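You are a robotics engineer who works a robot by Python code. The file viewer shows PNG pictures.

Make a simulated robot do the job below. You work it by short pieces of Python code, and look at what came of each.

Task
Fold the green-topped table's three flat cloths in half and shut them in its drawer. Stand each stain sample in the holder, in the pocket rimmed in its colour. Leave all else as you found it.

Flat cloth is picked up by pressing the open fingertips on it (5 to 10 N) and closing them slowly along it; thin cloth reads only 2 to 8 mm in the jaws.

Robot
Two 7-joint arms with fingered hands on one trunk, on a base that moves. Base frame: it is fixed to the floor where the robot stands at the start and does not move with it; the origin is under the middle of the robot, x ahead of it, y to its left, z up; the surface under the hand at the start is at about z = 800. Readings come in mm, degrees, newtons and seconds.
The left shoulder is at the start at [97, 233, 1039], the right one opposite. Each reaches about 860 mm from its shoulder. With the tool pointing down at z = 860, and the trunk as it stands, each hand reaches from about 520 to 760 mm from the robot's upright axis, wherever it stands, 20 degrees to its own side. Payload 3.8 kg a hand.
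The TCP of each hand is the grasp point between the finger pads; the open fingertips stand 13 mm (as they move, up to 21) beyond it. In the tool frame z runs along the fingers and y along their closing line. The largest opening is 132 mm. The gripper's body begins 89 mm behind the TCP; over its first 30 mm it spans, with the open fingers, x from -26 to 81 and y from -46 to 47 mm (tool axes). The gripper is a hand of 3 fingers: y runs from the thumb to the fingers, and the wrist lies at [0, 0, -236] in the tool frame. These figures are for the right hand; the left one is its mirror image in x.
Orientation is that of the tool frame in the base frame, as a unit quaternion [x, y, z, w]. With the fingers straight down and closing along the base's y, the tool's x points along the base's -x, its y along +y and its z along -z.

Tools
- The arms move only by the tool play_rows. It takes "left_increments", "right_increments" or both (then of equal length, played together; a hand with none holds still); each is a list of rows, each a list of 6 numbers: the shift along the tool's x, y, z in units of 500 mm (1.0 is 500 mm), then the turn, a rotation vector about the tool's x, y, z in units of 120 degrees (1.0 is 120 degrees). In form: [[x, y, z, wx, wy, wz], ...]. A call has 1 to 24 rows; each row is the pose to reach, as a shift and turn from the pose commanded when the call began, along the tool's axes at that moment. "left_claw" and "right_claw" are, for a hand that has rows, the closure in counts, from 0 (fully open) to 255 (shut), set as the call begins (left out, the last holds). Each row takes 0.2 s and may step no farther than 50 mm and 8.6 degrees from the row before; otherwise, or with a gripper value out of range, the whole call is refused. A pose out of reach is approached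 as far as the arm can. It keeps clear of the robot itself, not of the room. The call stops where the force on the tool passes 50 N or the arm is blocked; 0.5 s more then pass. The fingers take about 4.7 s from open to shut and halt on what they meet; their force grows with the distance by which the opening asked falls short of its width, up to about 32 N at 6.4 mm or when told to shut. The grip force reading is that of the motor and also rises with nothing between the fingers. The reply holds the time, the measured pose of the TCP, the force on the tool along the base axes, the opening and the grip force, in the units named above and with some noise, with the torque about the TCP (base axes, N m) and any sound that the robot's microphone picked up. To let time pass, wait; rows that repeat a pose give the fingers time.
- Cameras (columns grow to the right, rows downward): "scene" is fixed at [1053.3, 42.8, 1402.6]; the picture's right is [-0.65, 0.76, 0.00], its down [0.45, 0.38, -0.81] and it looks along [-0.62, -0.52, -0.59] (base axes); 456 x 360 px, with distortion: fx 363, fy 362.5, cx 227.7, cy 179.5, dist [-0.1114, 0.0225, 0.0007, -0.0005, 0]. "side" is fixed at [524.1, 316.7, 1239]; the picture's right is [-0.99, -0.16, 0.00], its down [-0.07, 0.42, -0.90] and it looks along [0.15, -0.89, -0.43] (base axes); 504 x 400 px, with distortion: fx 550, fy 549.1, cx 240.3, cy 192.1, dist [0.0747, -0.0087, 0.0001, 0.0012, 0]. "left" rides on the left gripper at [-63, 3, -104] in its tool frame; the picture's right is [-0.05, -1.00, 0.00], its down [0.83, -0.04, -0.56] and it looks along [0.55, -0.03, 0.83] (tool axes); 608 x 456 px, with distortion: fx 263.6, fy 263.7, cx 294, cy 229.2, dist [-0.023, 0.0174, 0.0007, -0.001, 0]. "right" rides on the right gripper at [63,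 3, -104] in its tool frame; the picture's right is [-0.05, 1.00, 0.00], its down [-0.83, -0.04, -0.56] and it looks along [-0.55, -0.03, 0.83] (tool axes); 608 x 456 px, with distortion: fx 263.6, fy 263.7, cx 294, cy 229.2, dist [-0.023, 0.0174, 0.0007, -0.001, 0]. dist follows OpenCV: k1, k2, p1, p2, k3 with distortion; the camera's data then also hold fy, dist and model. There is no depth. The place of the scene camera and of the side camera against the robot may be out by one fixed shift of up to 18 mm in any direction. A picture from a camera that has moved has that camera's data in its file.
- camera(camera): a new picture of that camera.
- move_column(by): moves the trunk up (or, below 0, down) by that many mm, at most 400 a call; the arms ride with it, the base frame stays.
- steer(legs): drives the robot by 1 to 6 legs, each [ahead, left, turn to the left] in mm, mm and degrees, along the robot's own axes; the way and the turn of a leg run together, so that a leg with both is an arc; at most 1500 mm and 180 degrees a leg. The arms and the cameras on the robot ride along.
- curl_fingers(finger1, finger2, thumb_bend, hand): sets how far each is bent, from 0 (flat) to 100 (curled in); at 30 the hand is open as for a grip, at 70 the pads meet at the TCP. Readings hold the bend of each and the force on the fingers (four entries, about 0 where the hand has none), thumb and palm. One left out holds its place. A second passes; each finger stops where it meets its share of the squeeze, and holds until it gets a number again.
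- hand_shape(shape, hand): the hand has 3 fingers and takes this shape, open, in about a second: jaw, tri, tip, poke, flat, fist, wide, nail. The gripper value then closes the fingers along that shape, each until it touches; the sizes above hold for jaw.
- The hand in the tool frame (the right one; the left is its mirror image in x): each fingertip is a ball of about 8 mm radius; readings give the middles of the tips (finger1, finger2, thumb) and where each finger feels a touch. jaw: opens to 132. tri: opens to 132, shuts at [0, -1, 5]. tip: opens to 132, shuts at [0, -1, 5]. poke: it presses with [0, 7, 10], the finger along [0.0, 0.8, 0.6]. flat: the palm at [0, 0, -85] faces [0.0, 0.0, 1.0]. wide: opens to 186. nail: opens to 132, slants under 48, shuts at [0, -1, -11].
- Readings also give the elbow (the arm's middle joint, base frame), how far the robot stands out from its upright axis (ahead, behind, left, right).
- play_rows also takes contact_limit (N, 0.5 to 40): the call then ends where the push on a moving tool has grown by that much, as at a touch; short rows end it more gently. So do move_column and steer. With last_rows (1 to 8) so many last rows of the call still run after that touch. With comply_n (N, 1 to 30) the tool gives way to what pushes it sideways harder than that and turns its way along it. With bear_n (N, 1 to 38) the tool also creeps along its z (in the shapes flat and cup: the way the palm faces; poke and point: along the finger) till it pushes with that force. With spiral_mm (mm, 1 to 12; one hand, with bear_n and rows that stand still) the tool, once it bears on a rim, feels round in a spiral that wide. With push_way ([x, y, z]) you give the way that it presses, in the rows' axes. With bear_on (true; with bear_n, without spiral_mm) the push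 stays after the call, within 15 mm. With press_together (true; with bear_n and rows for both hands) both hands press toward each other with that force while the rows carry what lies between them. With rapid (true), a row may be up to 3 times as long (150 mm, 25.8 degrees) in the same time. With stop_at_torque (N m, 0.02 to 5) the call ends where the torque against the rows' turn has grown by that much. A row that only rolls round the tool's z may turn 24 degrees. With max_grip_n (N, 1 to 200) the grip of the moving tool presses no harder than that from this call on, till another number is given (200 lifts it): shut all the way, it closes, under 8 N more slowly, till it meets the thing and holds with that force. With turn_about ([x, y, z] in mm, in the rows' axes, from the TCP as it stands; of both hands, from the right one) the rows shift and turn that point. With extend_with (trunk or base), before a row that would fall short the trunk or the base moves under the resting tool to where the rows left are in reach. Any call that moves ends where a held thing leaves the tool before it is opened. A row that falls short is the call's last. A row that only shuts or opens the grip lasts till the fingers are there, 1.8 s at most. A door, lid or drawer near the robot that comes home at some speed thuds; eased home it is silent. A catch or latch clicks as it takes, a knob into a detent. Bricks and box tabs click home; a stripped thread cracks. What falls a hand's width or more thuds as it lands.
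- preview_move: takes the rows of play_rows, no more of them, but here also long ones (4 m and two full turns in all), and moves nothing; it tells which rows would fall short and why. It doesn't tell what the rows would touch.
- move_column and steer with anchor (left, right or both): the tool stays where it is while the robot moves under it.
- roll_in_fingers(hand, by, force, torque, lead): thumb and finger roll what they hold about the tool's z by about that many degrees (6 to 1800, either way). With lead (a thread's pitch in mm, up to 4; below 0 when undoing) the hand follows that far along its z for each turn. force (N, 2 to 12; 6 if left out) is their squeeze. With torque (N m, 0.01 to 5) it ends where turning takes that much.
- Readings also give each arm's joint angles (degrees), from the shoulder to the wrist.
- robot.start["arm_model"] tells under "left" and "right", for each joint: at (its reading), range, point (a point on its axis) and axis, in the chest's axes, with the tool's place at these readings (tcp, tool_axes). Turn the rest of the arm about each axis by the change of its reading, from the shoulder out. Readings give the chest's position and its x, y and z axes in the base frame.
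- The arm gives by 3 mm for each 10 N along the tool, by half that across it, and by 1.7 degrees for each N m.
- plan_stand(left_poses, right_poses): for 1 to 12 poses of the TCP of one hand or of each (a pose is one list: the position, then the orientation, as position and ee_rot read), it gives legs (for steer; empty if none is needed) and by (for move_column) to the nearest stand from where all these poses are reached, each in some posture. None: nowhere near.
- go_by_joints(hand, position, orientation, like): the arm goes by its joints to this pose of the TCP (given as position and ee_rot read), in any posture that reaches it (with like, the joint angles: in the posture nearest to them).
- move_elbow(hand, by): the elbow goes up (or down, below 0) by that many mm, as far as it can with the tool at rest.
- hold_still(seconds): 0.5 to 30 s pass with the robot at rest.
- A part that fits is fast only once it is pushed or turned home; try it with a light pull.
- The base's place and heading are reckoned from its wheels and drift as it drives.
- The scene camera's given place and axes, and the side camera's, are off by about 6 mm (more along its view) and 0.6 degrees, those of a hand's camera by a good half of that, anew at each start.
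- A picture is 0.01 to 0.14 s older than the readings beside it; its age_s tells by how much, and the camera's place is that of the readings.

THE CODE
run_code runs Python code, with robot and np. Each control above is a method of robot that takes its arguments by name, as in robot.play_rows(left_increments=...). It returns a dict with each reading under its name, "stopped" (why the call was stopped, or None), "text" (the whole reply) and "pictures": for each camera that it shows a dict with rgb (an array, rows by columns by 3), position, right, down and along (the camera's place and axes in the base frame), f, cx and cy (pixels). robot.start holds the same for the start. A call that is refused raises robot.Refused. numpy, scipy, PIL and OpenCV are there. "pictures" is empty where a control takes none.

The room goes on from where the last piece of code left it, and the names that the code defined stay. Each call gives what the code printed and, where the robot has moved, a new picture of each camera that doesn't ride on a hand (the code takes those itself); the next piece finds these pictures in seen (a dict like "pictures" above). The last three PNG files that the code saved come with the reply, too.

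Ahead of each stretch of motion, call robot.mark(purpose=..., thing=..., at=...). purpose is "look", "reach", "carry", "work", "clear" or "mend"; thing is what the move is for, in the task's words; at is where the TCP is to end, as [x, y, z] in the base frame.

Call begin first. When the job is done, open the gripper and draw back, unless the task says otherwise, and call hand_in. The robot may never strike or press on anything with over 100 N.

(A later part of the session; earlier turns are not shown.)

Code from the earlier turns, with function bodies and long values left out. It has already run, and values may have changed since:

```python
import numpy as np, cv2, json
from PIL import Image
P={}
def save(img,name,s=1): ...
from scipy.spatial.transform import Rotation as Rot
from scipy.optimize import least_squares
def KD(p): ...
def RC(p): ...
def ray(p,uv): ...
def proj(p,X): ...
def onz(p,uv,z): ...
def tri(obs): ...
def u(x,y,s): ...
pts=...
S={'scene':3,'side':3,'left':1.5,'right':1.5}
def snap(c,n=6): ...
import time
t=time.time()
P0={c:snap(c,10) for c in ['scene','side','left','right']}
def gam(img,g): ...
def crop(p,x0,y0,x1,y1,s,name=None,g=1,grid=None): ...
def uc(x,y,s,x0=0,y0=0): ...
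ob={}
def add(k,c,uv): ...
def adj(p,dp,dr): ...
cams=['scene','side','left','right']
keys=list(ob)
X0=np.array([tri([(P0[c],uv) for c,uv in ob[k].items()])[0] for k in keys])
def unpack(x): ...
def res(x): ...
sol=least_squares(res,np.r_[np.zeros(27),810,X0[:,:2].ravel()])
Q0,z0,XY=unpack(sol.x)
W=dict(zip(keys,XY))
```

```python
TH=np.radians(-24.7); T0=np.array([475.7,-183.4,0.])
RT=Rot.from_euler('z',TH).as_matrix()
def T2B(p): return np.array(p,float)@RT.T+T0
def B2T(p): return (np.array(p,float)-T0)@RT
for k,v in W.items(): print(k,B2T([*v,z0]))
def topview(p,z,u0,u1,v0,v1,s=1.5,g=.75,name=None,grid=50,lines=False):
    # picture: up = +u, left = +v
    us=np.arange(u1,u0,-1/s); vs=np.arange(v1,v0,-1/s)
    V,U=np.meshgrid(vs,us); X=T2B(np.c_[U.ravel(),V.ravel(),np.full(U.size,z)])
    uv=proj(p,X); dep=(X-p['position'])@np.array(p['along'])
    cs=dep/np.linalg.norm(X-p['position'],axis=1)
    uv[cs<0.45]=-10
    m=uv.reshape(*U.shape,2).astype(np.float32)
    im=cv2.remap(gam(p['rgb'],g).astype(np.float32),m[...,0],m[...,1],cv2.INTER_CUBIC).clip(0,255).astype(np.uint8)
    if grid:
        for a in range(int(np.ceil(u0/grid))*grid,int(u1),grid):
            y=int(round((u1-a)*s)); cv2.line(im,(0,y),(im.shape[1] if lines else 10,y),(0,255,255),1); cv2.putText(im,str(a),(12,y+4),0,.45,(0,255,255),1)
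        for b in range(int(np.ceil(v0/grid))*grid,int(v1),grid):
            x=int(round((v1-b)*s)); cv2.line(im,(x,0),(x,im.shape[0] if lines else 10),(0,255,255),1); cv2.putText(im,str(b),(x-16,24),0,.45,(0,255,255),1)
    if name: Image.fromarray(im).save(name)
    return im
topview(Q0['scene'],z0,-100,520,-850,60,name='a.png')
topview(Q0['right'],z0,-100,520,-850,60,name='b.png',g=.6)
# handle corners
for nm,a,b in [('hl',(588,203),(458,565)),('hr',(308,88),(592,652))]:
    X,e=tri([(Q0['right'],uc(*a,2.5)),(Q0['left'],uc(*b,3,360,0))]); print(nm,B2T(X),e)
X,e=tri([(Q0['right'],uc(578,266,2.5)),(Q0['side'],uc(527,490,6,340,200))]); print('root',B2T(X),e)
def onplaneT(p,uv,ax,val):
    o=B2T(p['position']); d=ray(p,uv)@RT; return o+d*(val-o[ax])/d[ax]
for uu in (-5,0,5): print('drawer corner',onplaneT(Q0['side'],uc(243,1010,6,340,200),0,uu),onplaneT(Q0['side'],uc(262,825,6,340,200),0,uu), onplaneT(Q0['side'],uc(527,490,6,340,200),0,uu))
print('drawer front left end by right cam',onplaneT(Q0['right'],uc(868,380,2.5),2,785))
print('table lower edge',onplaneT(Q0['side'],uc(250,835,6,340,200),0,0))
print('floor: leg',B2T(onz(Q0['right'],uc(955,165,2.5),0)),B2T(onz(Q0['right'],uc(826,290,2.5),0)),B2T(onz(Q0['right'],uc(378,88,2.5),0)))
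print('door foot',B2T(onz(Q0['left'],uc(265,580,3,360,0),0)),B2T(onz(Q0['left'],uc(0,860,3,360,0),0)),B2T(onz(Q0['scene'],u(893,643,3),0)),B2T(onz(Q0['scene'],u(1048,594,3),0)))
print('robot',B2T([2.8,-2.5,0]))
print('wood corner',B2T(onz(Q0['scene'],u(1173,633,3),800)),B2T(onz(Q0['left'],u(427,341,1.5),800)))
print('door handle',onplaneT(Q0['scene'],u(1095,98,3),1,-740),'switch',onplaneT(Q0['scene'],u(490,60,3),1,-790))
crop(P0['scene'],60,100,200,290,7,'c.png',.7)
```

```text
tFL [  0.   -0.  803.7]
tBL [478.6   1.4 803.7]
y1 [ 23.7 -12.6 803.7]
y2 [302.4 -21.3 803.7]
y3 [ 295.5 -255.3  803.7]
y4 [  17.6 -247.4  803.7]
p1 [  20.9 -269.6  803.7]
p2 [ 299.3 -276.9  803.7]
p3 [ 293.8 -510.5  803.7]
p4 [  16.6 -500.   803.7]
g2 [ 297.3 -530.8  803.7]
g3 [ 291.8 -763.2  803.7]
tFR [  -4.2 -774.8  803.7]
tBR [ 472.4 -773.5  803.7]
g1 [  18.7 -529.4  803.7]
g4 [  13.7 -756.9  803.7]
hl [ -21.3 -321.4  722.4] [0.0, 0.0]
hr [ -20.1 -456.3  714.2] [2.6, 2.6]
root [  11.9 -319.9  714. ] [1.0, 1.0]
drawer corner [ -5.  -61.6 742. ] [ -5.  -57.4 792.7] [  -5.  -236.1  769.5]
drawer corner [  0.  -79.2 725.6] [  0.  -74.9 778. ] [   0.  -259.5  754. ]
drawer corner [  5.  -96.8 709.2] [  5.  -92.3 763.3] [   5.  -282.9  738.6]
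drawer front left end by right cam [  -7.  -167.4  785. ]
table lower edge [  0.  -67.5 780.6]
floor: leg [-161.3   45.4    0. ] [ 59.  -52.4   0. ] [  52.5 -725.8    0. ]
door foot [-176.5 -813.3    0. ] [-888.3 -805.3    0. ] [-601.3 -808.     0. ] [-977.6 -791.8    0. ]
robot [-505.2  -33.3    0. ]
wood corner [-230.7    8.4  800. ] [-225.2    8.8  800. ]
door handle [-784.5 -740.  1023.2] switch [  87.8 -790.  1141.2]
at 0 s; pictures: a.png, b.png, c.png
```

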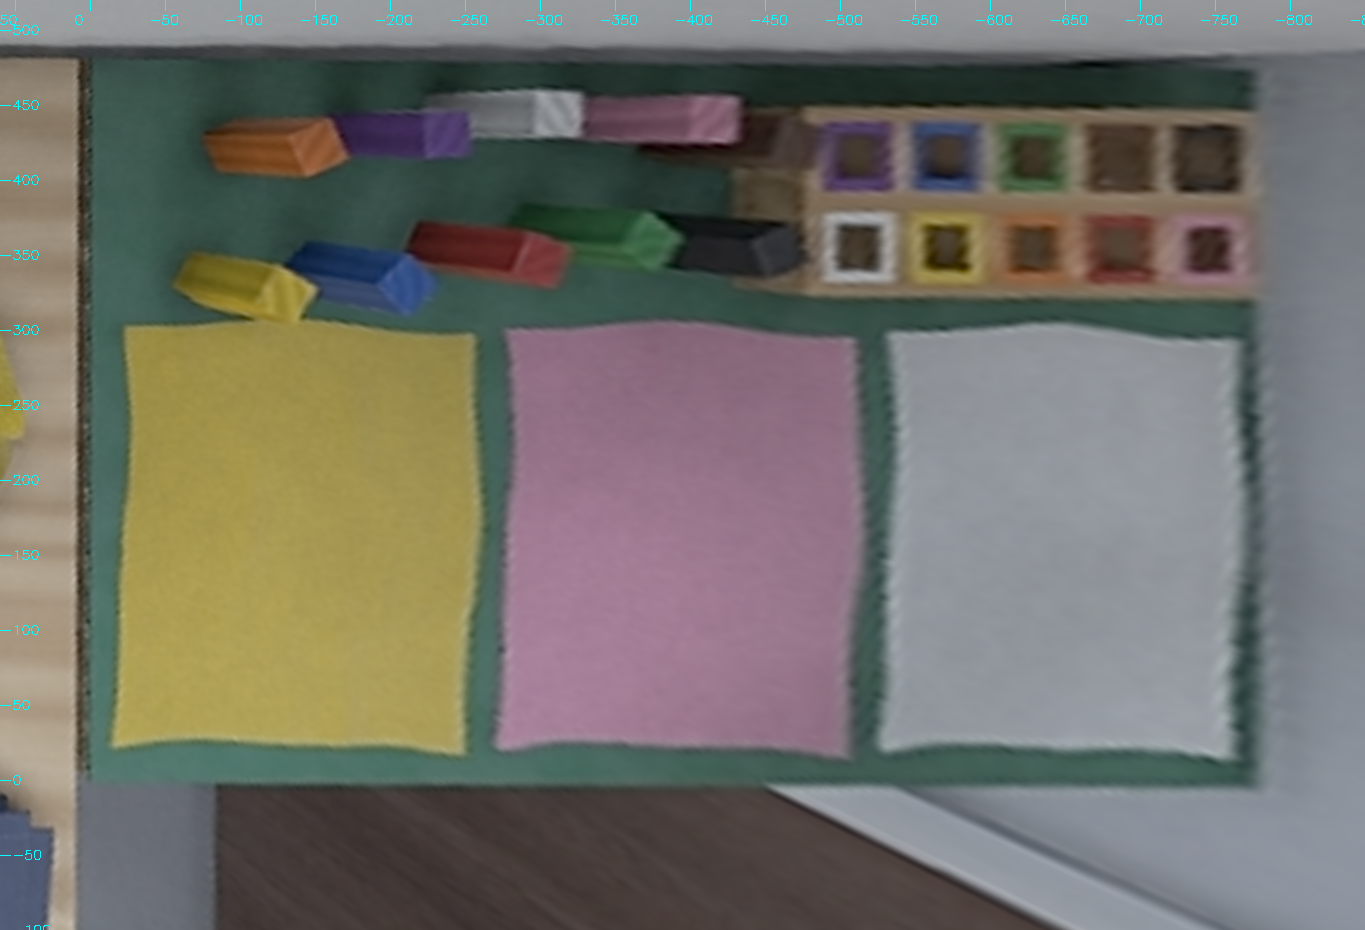

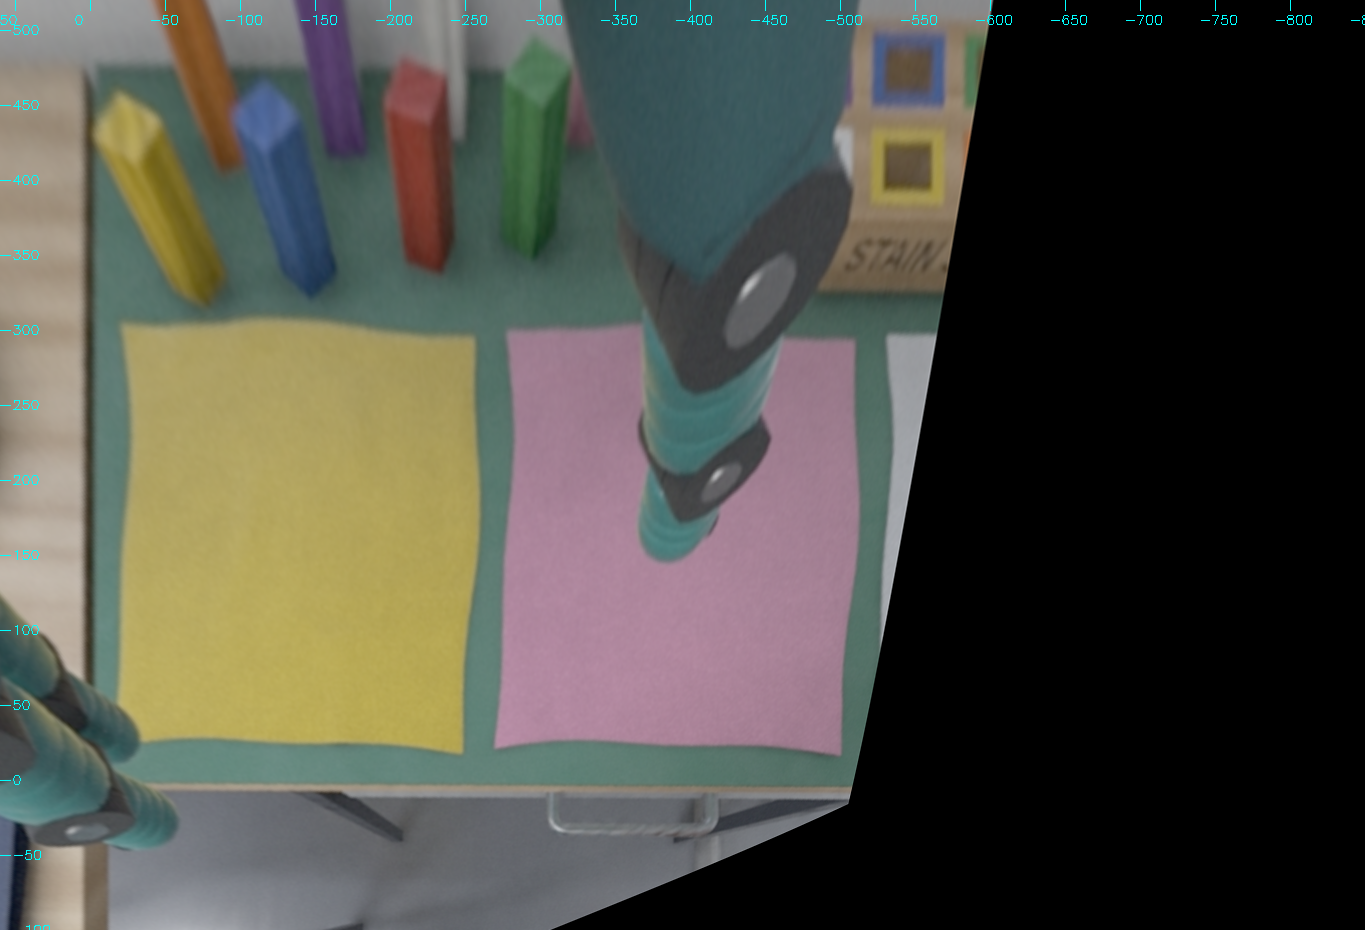

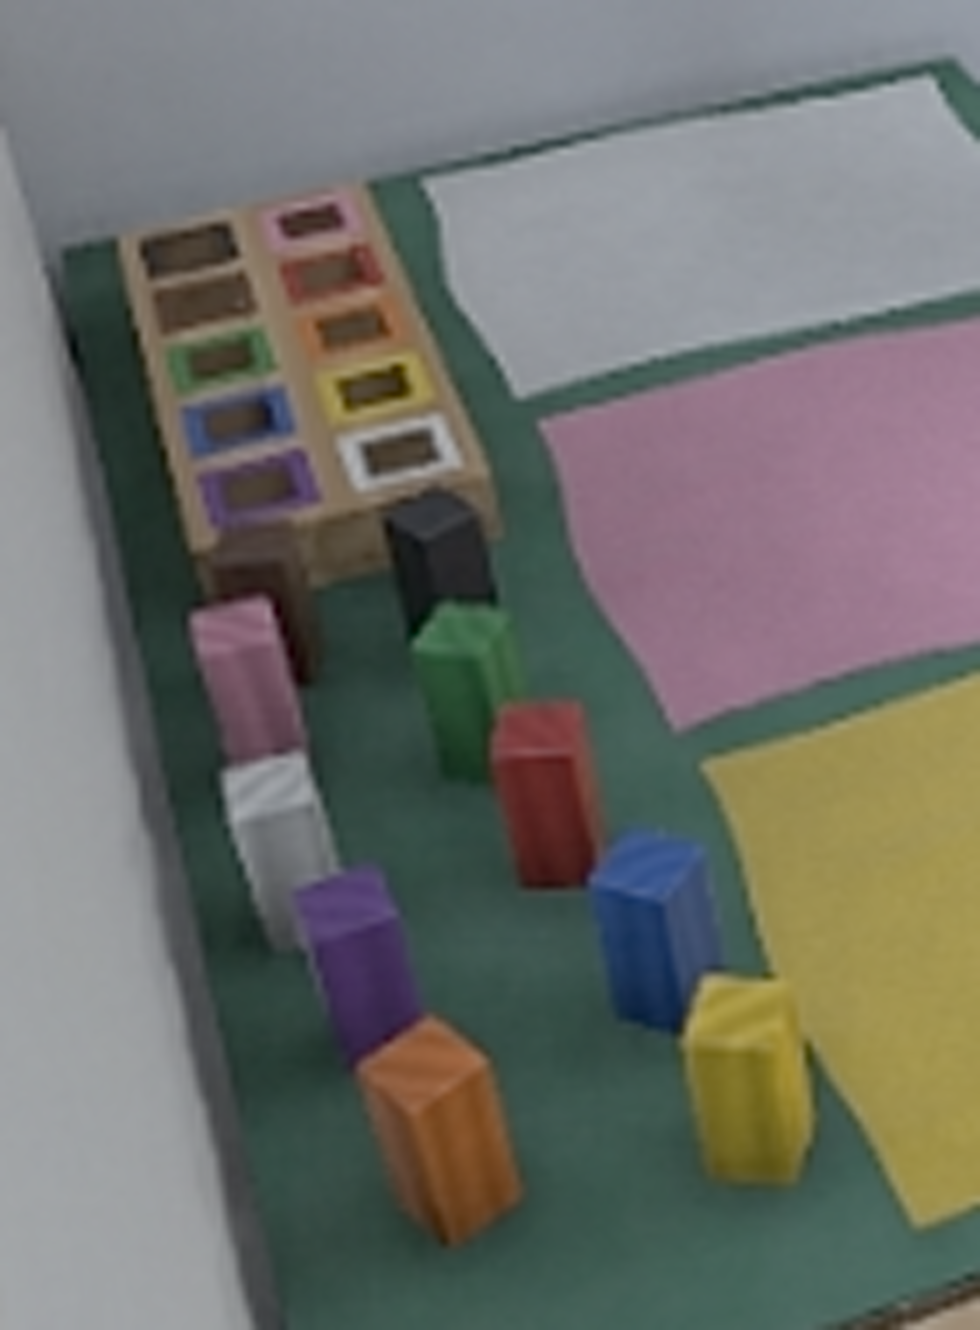

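```python
crop(P0['left'],100,140,400,456,4,'a.png',.7)
crop(P0['scene'],320,0,456,260,5,'b.png',.7)
AM=robot.start['arm_model']
def fk_chest(h,q):
    m=AM[h]; M=np.eye(3); t=np.zeros(3); pts=[]; axs=[]
    for i in range(7):
        p=np.array(m['point'][i]); a=np.array(m['axis'][i]); a=a/np.linalg.norm(a)
        pts.append(M@p+t); axs.append(M@a)
        R=Rot.from_rotvec(a*np.radians(q[i]-m['at'][i])).as_matrix()
        t=M@(p-R@p)+t; M=M@R
    return M@np.array(m['tcp'])+t, M@np.array(m['tool_axes']).T, np.array(pts), np.array(axs)
def chest(r): return np.array(r['chest position']), np.array(r['chest axes']).T
def fk(h,q,ch):
    p,R,pts,axs=fk_chest(h,q); c,C=ch
    return C@p+c, C@R, pts@C.T+c, axs@C.T
ch0=chest(robot.start)
for h in('left','right'):
    p,R,pts_,axs=fk(h,robot.start[h+'_joint angles'],ch0); print(p,np.round(R,2).tolist()); print(pts_)
    print(np.linalg.norm(np.diff(pts_,axis=0),axis=1))
    p,R,pts_,axs=fk_chest(h,[0]*7); print('zero',p,np.round(R,2).tolist(),pts_, axs.round(2).tolist())
def Rt(yaw=0,tilt=0,roll=0):
    # tool z down, tool y along +u turned by yaw (table axes)
    R=np.array([[0,1,0],[1,0,0],[0,0,-1.]])
    return Rot.from_euler('z',yaw,degrees=True).as_matrix()@R
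def pose7(pT,RTl): return list(T2B(pT))+list(Rot.from_matrix(RT@RTl).as_quat())
r=robot.plan_stand(left_poses=[pose7([158,-300,815],Rt(180)),pose7([-150,-300,740],Rt(180))],right_poses=[pose7([158,-480,815],Rt(0)),pose7([-150,-480,740],Rt(0))]); print(r)
r=robot.plan_stand(left_poses=[pose7([158,-560,815],Rt(180)),pose7([-150,-400,740],Rt(180))],right_poses=[pose7([158,-735,815],Rt(0)),pose7([-150,-580,740],Rt(0))]); print(r)
```

```text
[ 430.7  -86.5 1025.5] [[-1.0, 0.0, -0.01], [0.0, 1.0, -0.0], [0.01, -0.0, -1.0]]
[[  67.8  173.9 1017.7]
 [  97.   232.5 1039.3]
 [ 189.9  226.2 1065.8]
 [ 401.6  184.  1137.8]
 [ 431.1   99.5 1181.6]
 [ 432.5  -86.3 1261.8]
 [ 432.1  -86.4 1206.8]]
[ 69.   96.8 227.6  99.7 202.4  55. ]
zero [  20.   242.8 -856.3] [[-0.0, 1.0, -0.0], [1.0, 0.0, -0.0], [-0.0, -0.0, -1.0]] [[  20.   173.9    0. ]
 [  20.   242.9    0. ]
 [  20.1  242.9  -96.7]
 [  49.7  242.8 -322.4]
 [  20.1  242.8 -417.6]
 [  20.   242.8 -620. ]
 [  20.   242.8 -675. ]] [[0.0, -0.96, -0.3], [1.0, -0.0, 0.0], [-0.0, 0.0, 1.0], [-0.0, -1.0, 0.0], [-0.0, 0.0, 1.0], [0.0, -1.0, 0.0], [0.0, 0.0, 1.0]]
[ 363.3 -397.3  998.3] [[-1.0, 0.0, -0.01], [0.0, 1.0, 0.0], [0.01, 0.0, -1.0]]
[[  67.8 -173.9 1017.7]
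 [  75.  -242.5 1015. ]
 [  89.  -336.1 1034.9]
 [ 145.4 -547.6 1097.3]
 [ 224.4 -515.8 1149.1]
 [ 364.6 -397.4 1234.6]
 [ 364.3 -397.4 1179.5]]
[ 69.   96.7 227.6  99.7 202.4  55.1]
zero [  20.  -242.9 -856.4] [[-0.0, 1.0, -0.0], [1.0, 0.0, 0.0], [0.0, -0.0, -1.0]] [[  20.  -173.9    0. ]
 [  20.  -242.9   -0. ]
 [  20.  -243.   -96.7]
 [  49.5 -243.  -322.4]
 [  20.  -242.9 -417.6]
 [  20.  -242.9 -620.1]
 [  20.  -242.9 -675.1]] [[0.0, -0.96, 0.3], [-1.0, -0.0, 0.0], [-0.0, 0.0, -1.0], [0.0, -1.0, -0.0], [-0.0, 0.0, -1.0], [0.0, -1.0, -0.0], [-0.0, 0.0, -1.0]]
{'stopped': None, 'text': 'legs: [[0.0, -375.0, 0.0], [0.0, 0.0, -30.0]]\nby: 100.0', 'legs': [[0.0, -375.0, 0.0], [0.0, 0.0, -30.0]], 'by': 100.0, 'pictures': {}}
{'stopped': None, 'text': 'legs: [[-75.0, -450.0, 0.0], [0.0, 0.0, -30.0]]\nby: 100.0', 'legs': [[-75.0, -450.0, 0.0], [0.0, 0.0, -30.0]], 'by': 100.0, 'pictures': {}}
at 0 s; pictures: scene, side, a.png, b.png
```

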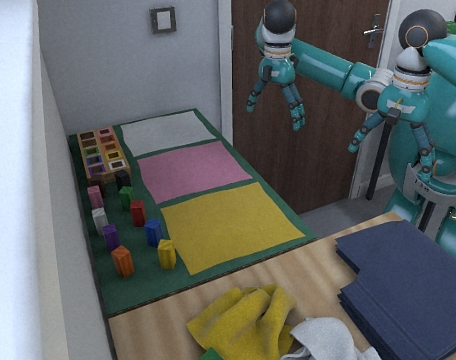

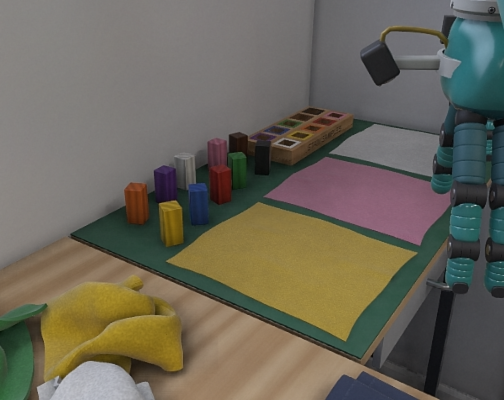

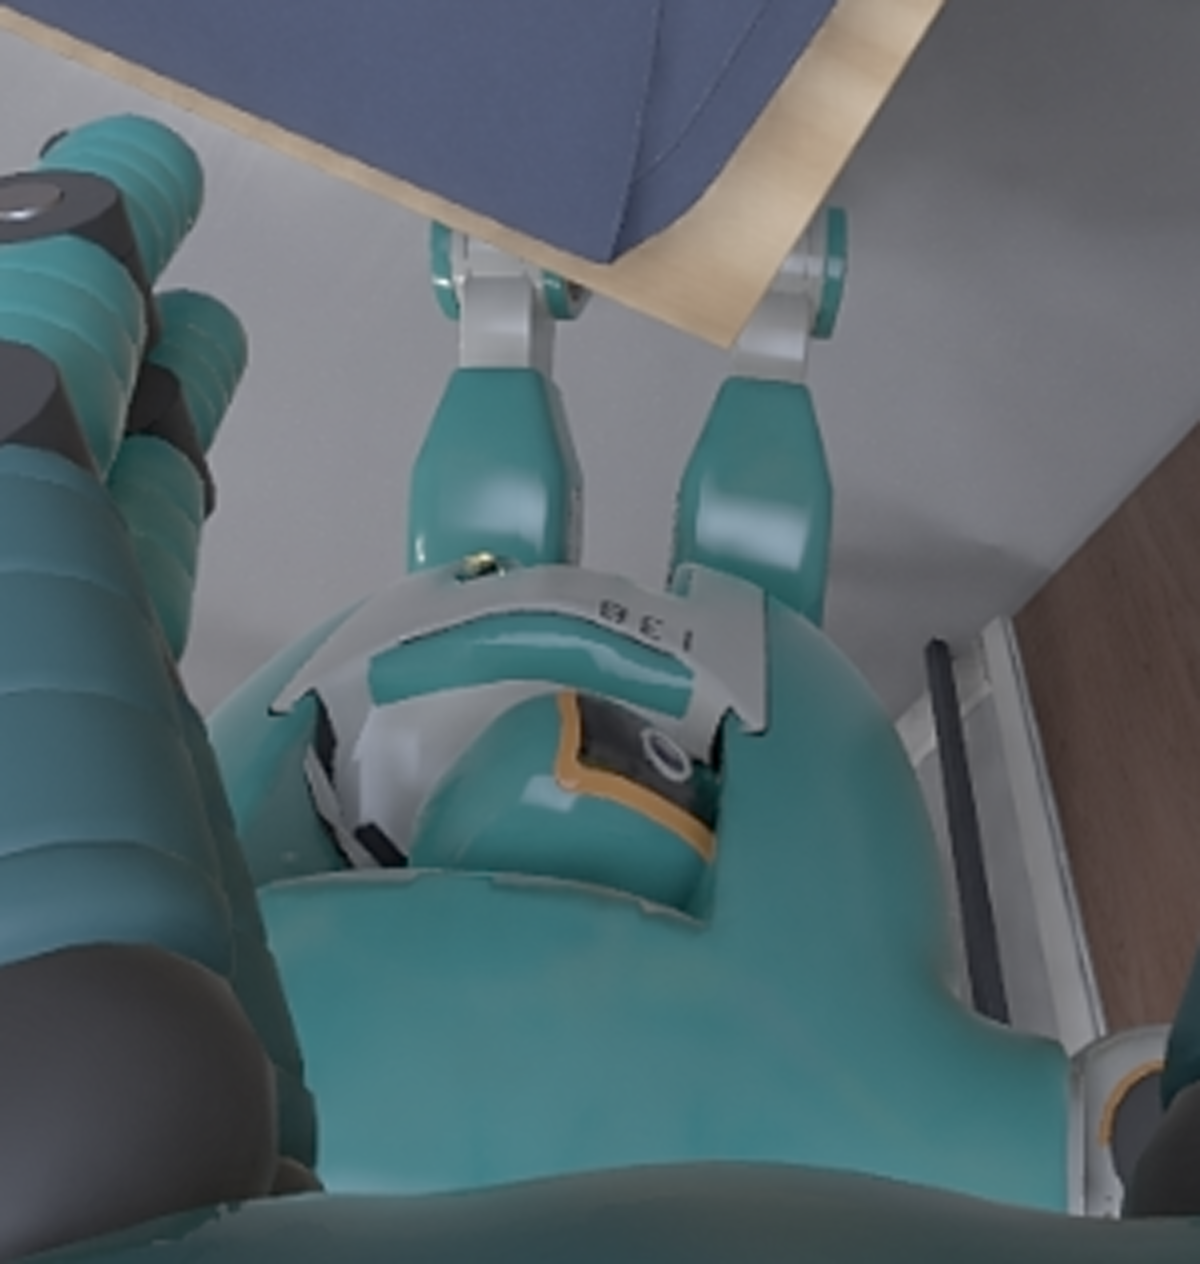

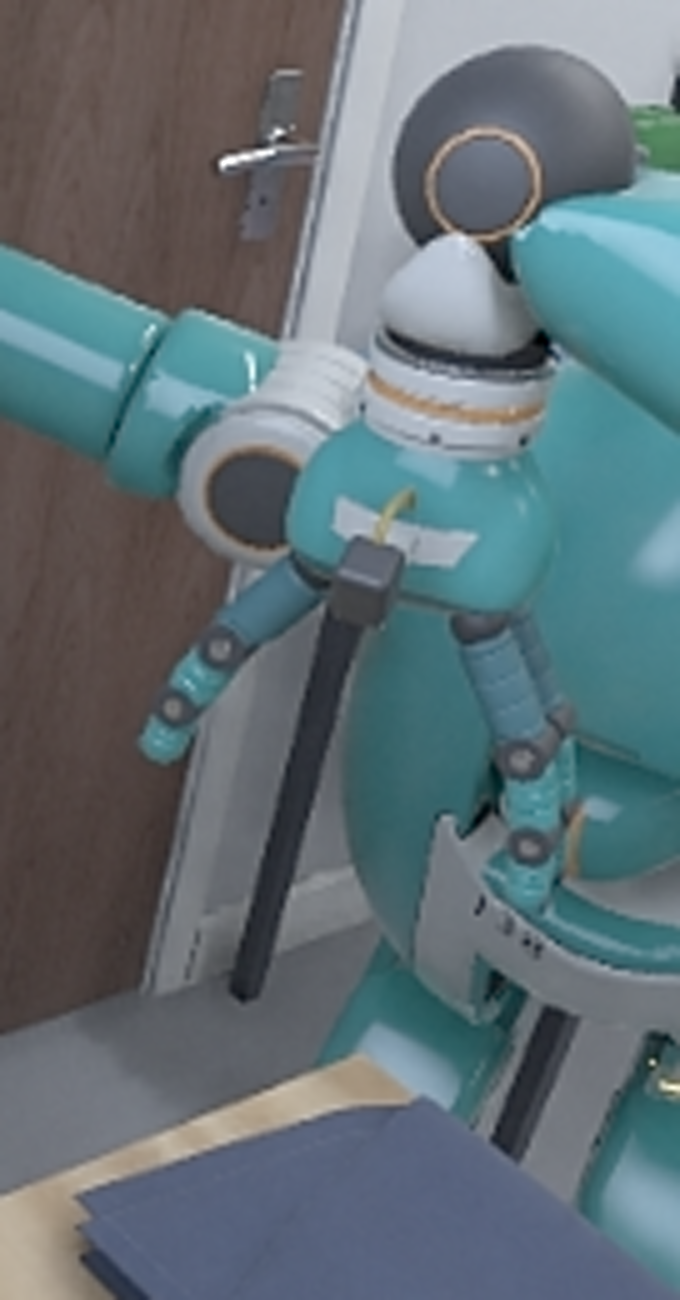

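```python
L=lambda x,y:uc(x,y,4,100,140); Sc=lambda x,y:uc(x,y,5,320,0)
for nm,a,b in [('label',(645,620),(508,925)),('plate top corner',(765,732),(443,818)),('orange corner',(563,778),(572,872)),('thigh gold',(478,568),(668,1080)),('foot of rear leg',(938,640),(245,998))]:
    X,e=tri([(Q0['left'],L(*a)),(Q0['scene'],Sc(*b))]); print(nm,X,e,B2T(X))
print('rear leg floor',B2T(onz(Q0['scene'],Sc(245,998),0)),B2T(onz(Q0['left'],L(938,640),0)))
for z in (300,350,400,450): print(z,onz(Q0['left'],L(432,265),z),onz(Q0['left'],L(845,265),z))
for y in (-60,0,60): 
    pass
# back wall
crop(P0['scene'],0,0,200,360,4,'a.png',.7)
crop(P0['side'],40,60,380,280,4.5,'b.png',.7)
# wall corner line
for a,b in [((140,190),(945,20)),((195,395),(928,310))]:
    d1=ray(Q0['scene'],u(*a,3))@RT; o1=B2T(Q0['scene']['position']); d2=ray(Q0['side'],u(*b,3))@RT; o2=B2T(Q0['side']['position'])
    t=np.linalg.solve(np.c_[d1[:2],-d2[:2]],(o2-o1)[:2]); print('corner',o1+t[0]*d1, o2+t[1]*d2)
print(B2T(Q0['scene']['position']),B2T(Q0['side']['position']))
```

```text
label [164.5 -45.  837.5] [3.0, 3.0] [-340.5   -4.3  837.5]
plate top corner [150.4 -95.1 877.7] [2.1, 2.1] [-332.4  -55.7  877.7]
orange corner [129.2 -21.8 873.2] [9.4, 9.4] [-382.4    2.   873.2]
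thigh gold [ 69.3  59.3 719. ] [2.4, 2.4] [-470.6   50.7  719. ]
foot of rear leg [-710.2 -376.2   72.8] [7.4, 7.4] [-996.8 -670.7   72.8]
rear leg floor [-1078.6  -724.9     0. ] [-1060.5  -731.      0. ]
300 [ 20.5 201.1 300. ] [  38.1 -169.   300. ]
350 [ 49.1 183.9 350. ] [  65.6 -163.8  350. ]
400 [ 77.6 166.7 400. ] [  93.1 -158.7  400. ]
450 [106.2 149.6 450. ] [ 120.6 -153.6  450. ]
corner [ 480.  -785.5 1059.3] [ 480.  -785.5 1055.8]
corner [ 482.2 -792.5  812.9] [ 482.2 -792.5  816.1]
[ 439.1  451.2 1400.6] [-155.   466.4 1233.7]
at 0 s; pictures: a.png, b.png
```

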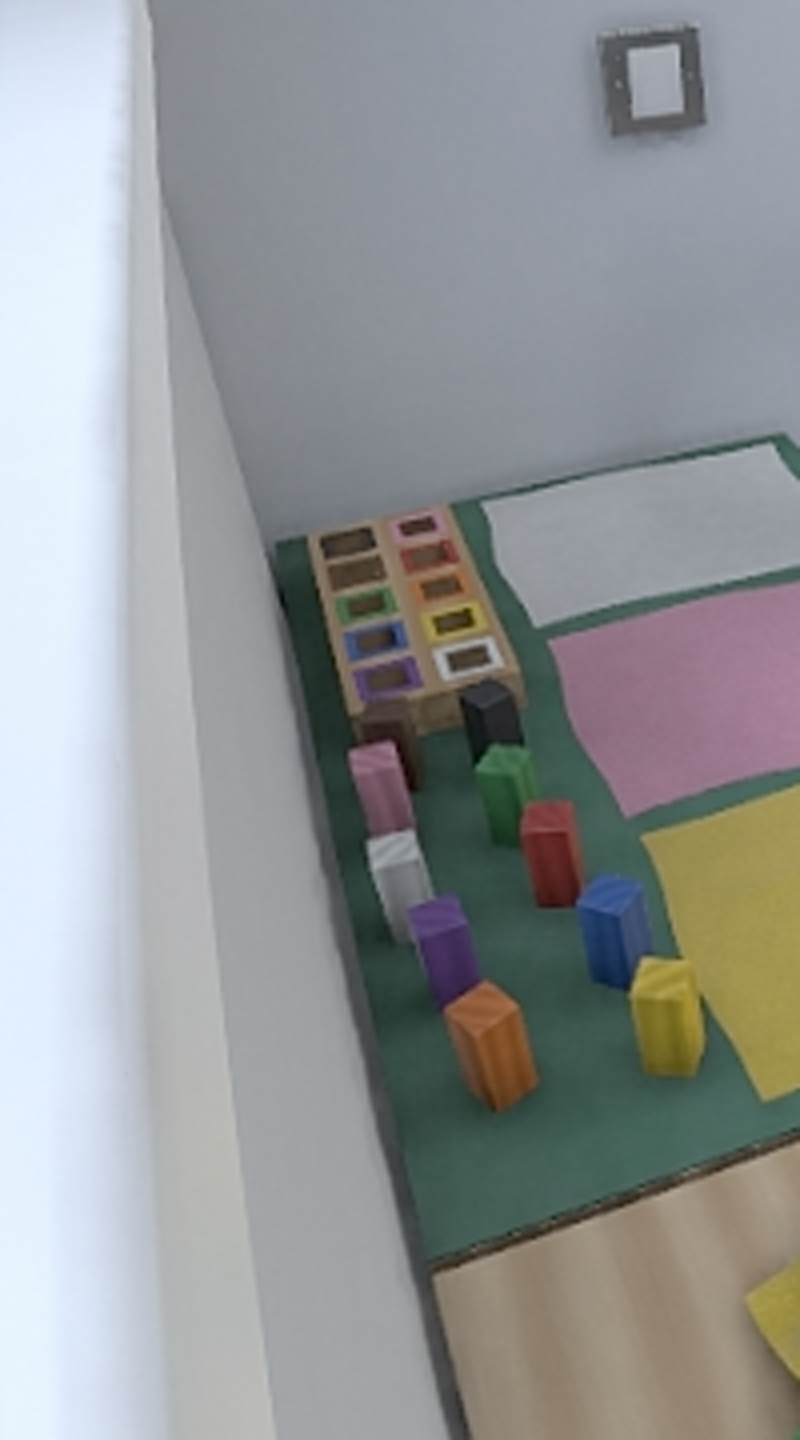

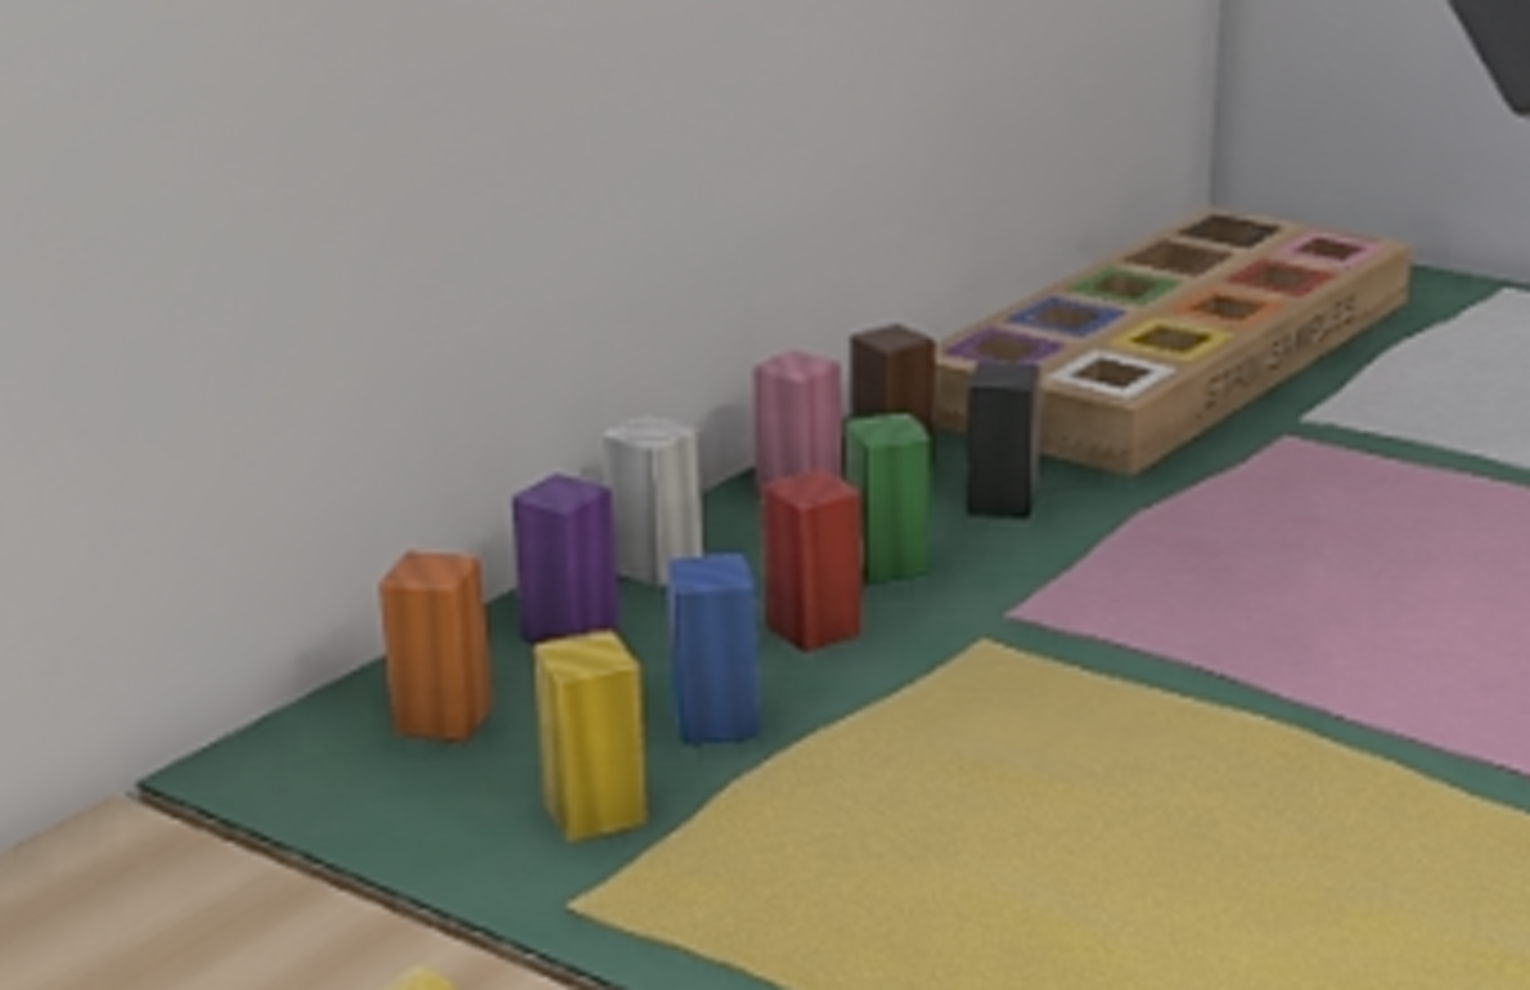

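```python
ST=dict(robot.start)
def upd(r,show=True,hands=('left','right')):
    global ST
    ST=r
    if show:
        print('t',r['time'],'stopped:',r['stopped'],'| base',r.get('robot x, y, heading'),'chest',r['chest position'],'pitch %.1f'%np.degrees(np.arcsin(-r['chest axes'][0][2])),'out',r['stands out'],'trunk',r['trunk travel left (down, up)'])
        for h in hands:
            print(' ',h,'T',B2T(r[h+'_position']),'F',np.array(r[h+'_wrist_force'])@RT,'w',r[h+'_width'],'g',r[h+'_grasp_force'],'elb',B2T(r[h+'_elbow']),'q',r[h+'_joint angles'])
        for k in r:
            if 'sound' in k or 'touch' in k: print('  ',k,r[k])
    return r
robot.mark(purpose='reach',thing='drawer handle',at=list(T2B([-24,-388,716])))
r=upd(robot.move_column(by=150,anchor='both'))
print(r['text'])
```

```text
t 3.3 stopped: None | base [2.8, -2.5, 0.0] chest [-13.5, 0.0, 1180.1] pitch 8.2 out [520.0, 280.0, 300.0, 560.0] trunk [-478.0, 4.0]
  left T [ -81.5   69.7 1023.9] F [-0.1 -0.3  0. ] w 131.8 g 0.0 elb [-274.6  294.6 1232. ] q [103.5, 20.1, -69.2, 77.7, -84.8, 95.1, -10.9]
  right T [ -13.4 -241.1  996.9] F [0.  0.2 0. ] w 131.8 g 0.0 elb [-207.  -422.9 1366.9] q [-24.1, 132.4, 18.2, 110.6, 122.7, -60.7, -66.6]
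time: 3.3
left_position: [430.8, -86.0, 1023.9]
left_ee_rot: [0.002, 1.0, 0.0, -0.005]
left_wrist_force: [-0.2, -0.2, 0.0]
left_torque: [0.05, -0.02, 0.0]
left_width: 131.8
left_grasp_force: 0.0
left_shape: jaw
left_bend: [30.0, 30.0, 30.0]
left_finger forces: [0.1, 0.1, 0.0, 0.0, 0.0, 0.0]
left_fingertips: [[-12.4, 74.1, 4.3], [12.1, 74.4, 4.9], [0.7, -74.9, 4.1]]
left_joint angles: [103.5, 20.1, -69.2, 77.7, -84.8, 95.1, -10.9]
left_elbow: [349.3, 199.0, 1232.0]
right_position: [362.8, -396.9, 996.9]
right_ee_rot: [0.001, 1.0, 0.003, -0.005]
right_wrist_force: [0.1, 0.2, 0.0]
right_torque: [-0.03, 0.02, -0.01]
right_width: 131.8
right_grasp_force: 0.0
right_shape: jaw
right_bend: [30.0, 30.0, 30.0]
right_finger forces: [0.1, 0.0, 0.0, 0.0, 0.1, 0.1]
right_fingertips: [[12.3, 74.1, 5.0], [-11.3, 74.2, 4.7], [-0.1, -75.1, 4.2]]
right_joint angles: [-24.1, 132.4, 18.2, 110.6, 122.7, -60.7, -66.6]
right_elbow: [110.9, -481.1, 1366.9]
trunk travel left (down, up): [-478.0, 4.0]
robot x, y, heading: [2.8, -2.5, 0.0]
stands out: [520.0, 280.0, 300.0, 560.0]
chest position: [-13.5, 0.0, 1180.1]
chest axes: [[0.9897, 0.0, -0.1432], [0.0, 1.0, -0.0001], [0.1432, 0.0001, 0.9897]]
at 3 s; pictures: scene, side
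```

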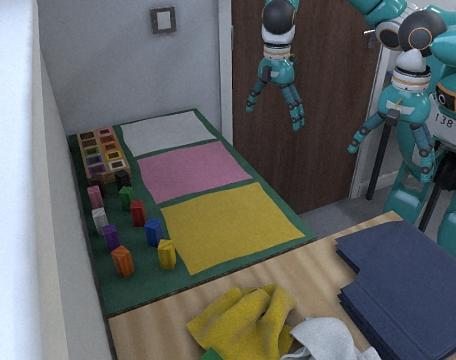

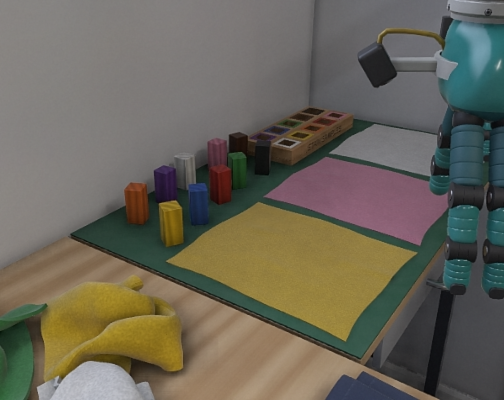

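```python
CAL={}
for c in cams:
    CAL[c]=None
def fixcam(p,c):
    if c in('scene','side'):
        q=dict(Q0[c]); q['rgb']=p['rgb']; return q
    return p
P1={c:fixcam(snap(c,4),c) for c in ['scene','left','side']}
crop(P1['left'],100,140,400,456,4,'a.png',.7)
crop(P1['scene'],320,0,456,260,5,'b.png',.7)
```

```text
at 3 s; pictures: a.png, b.png
```

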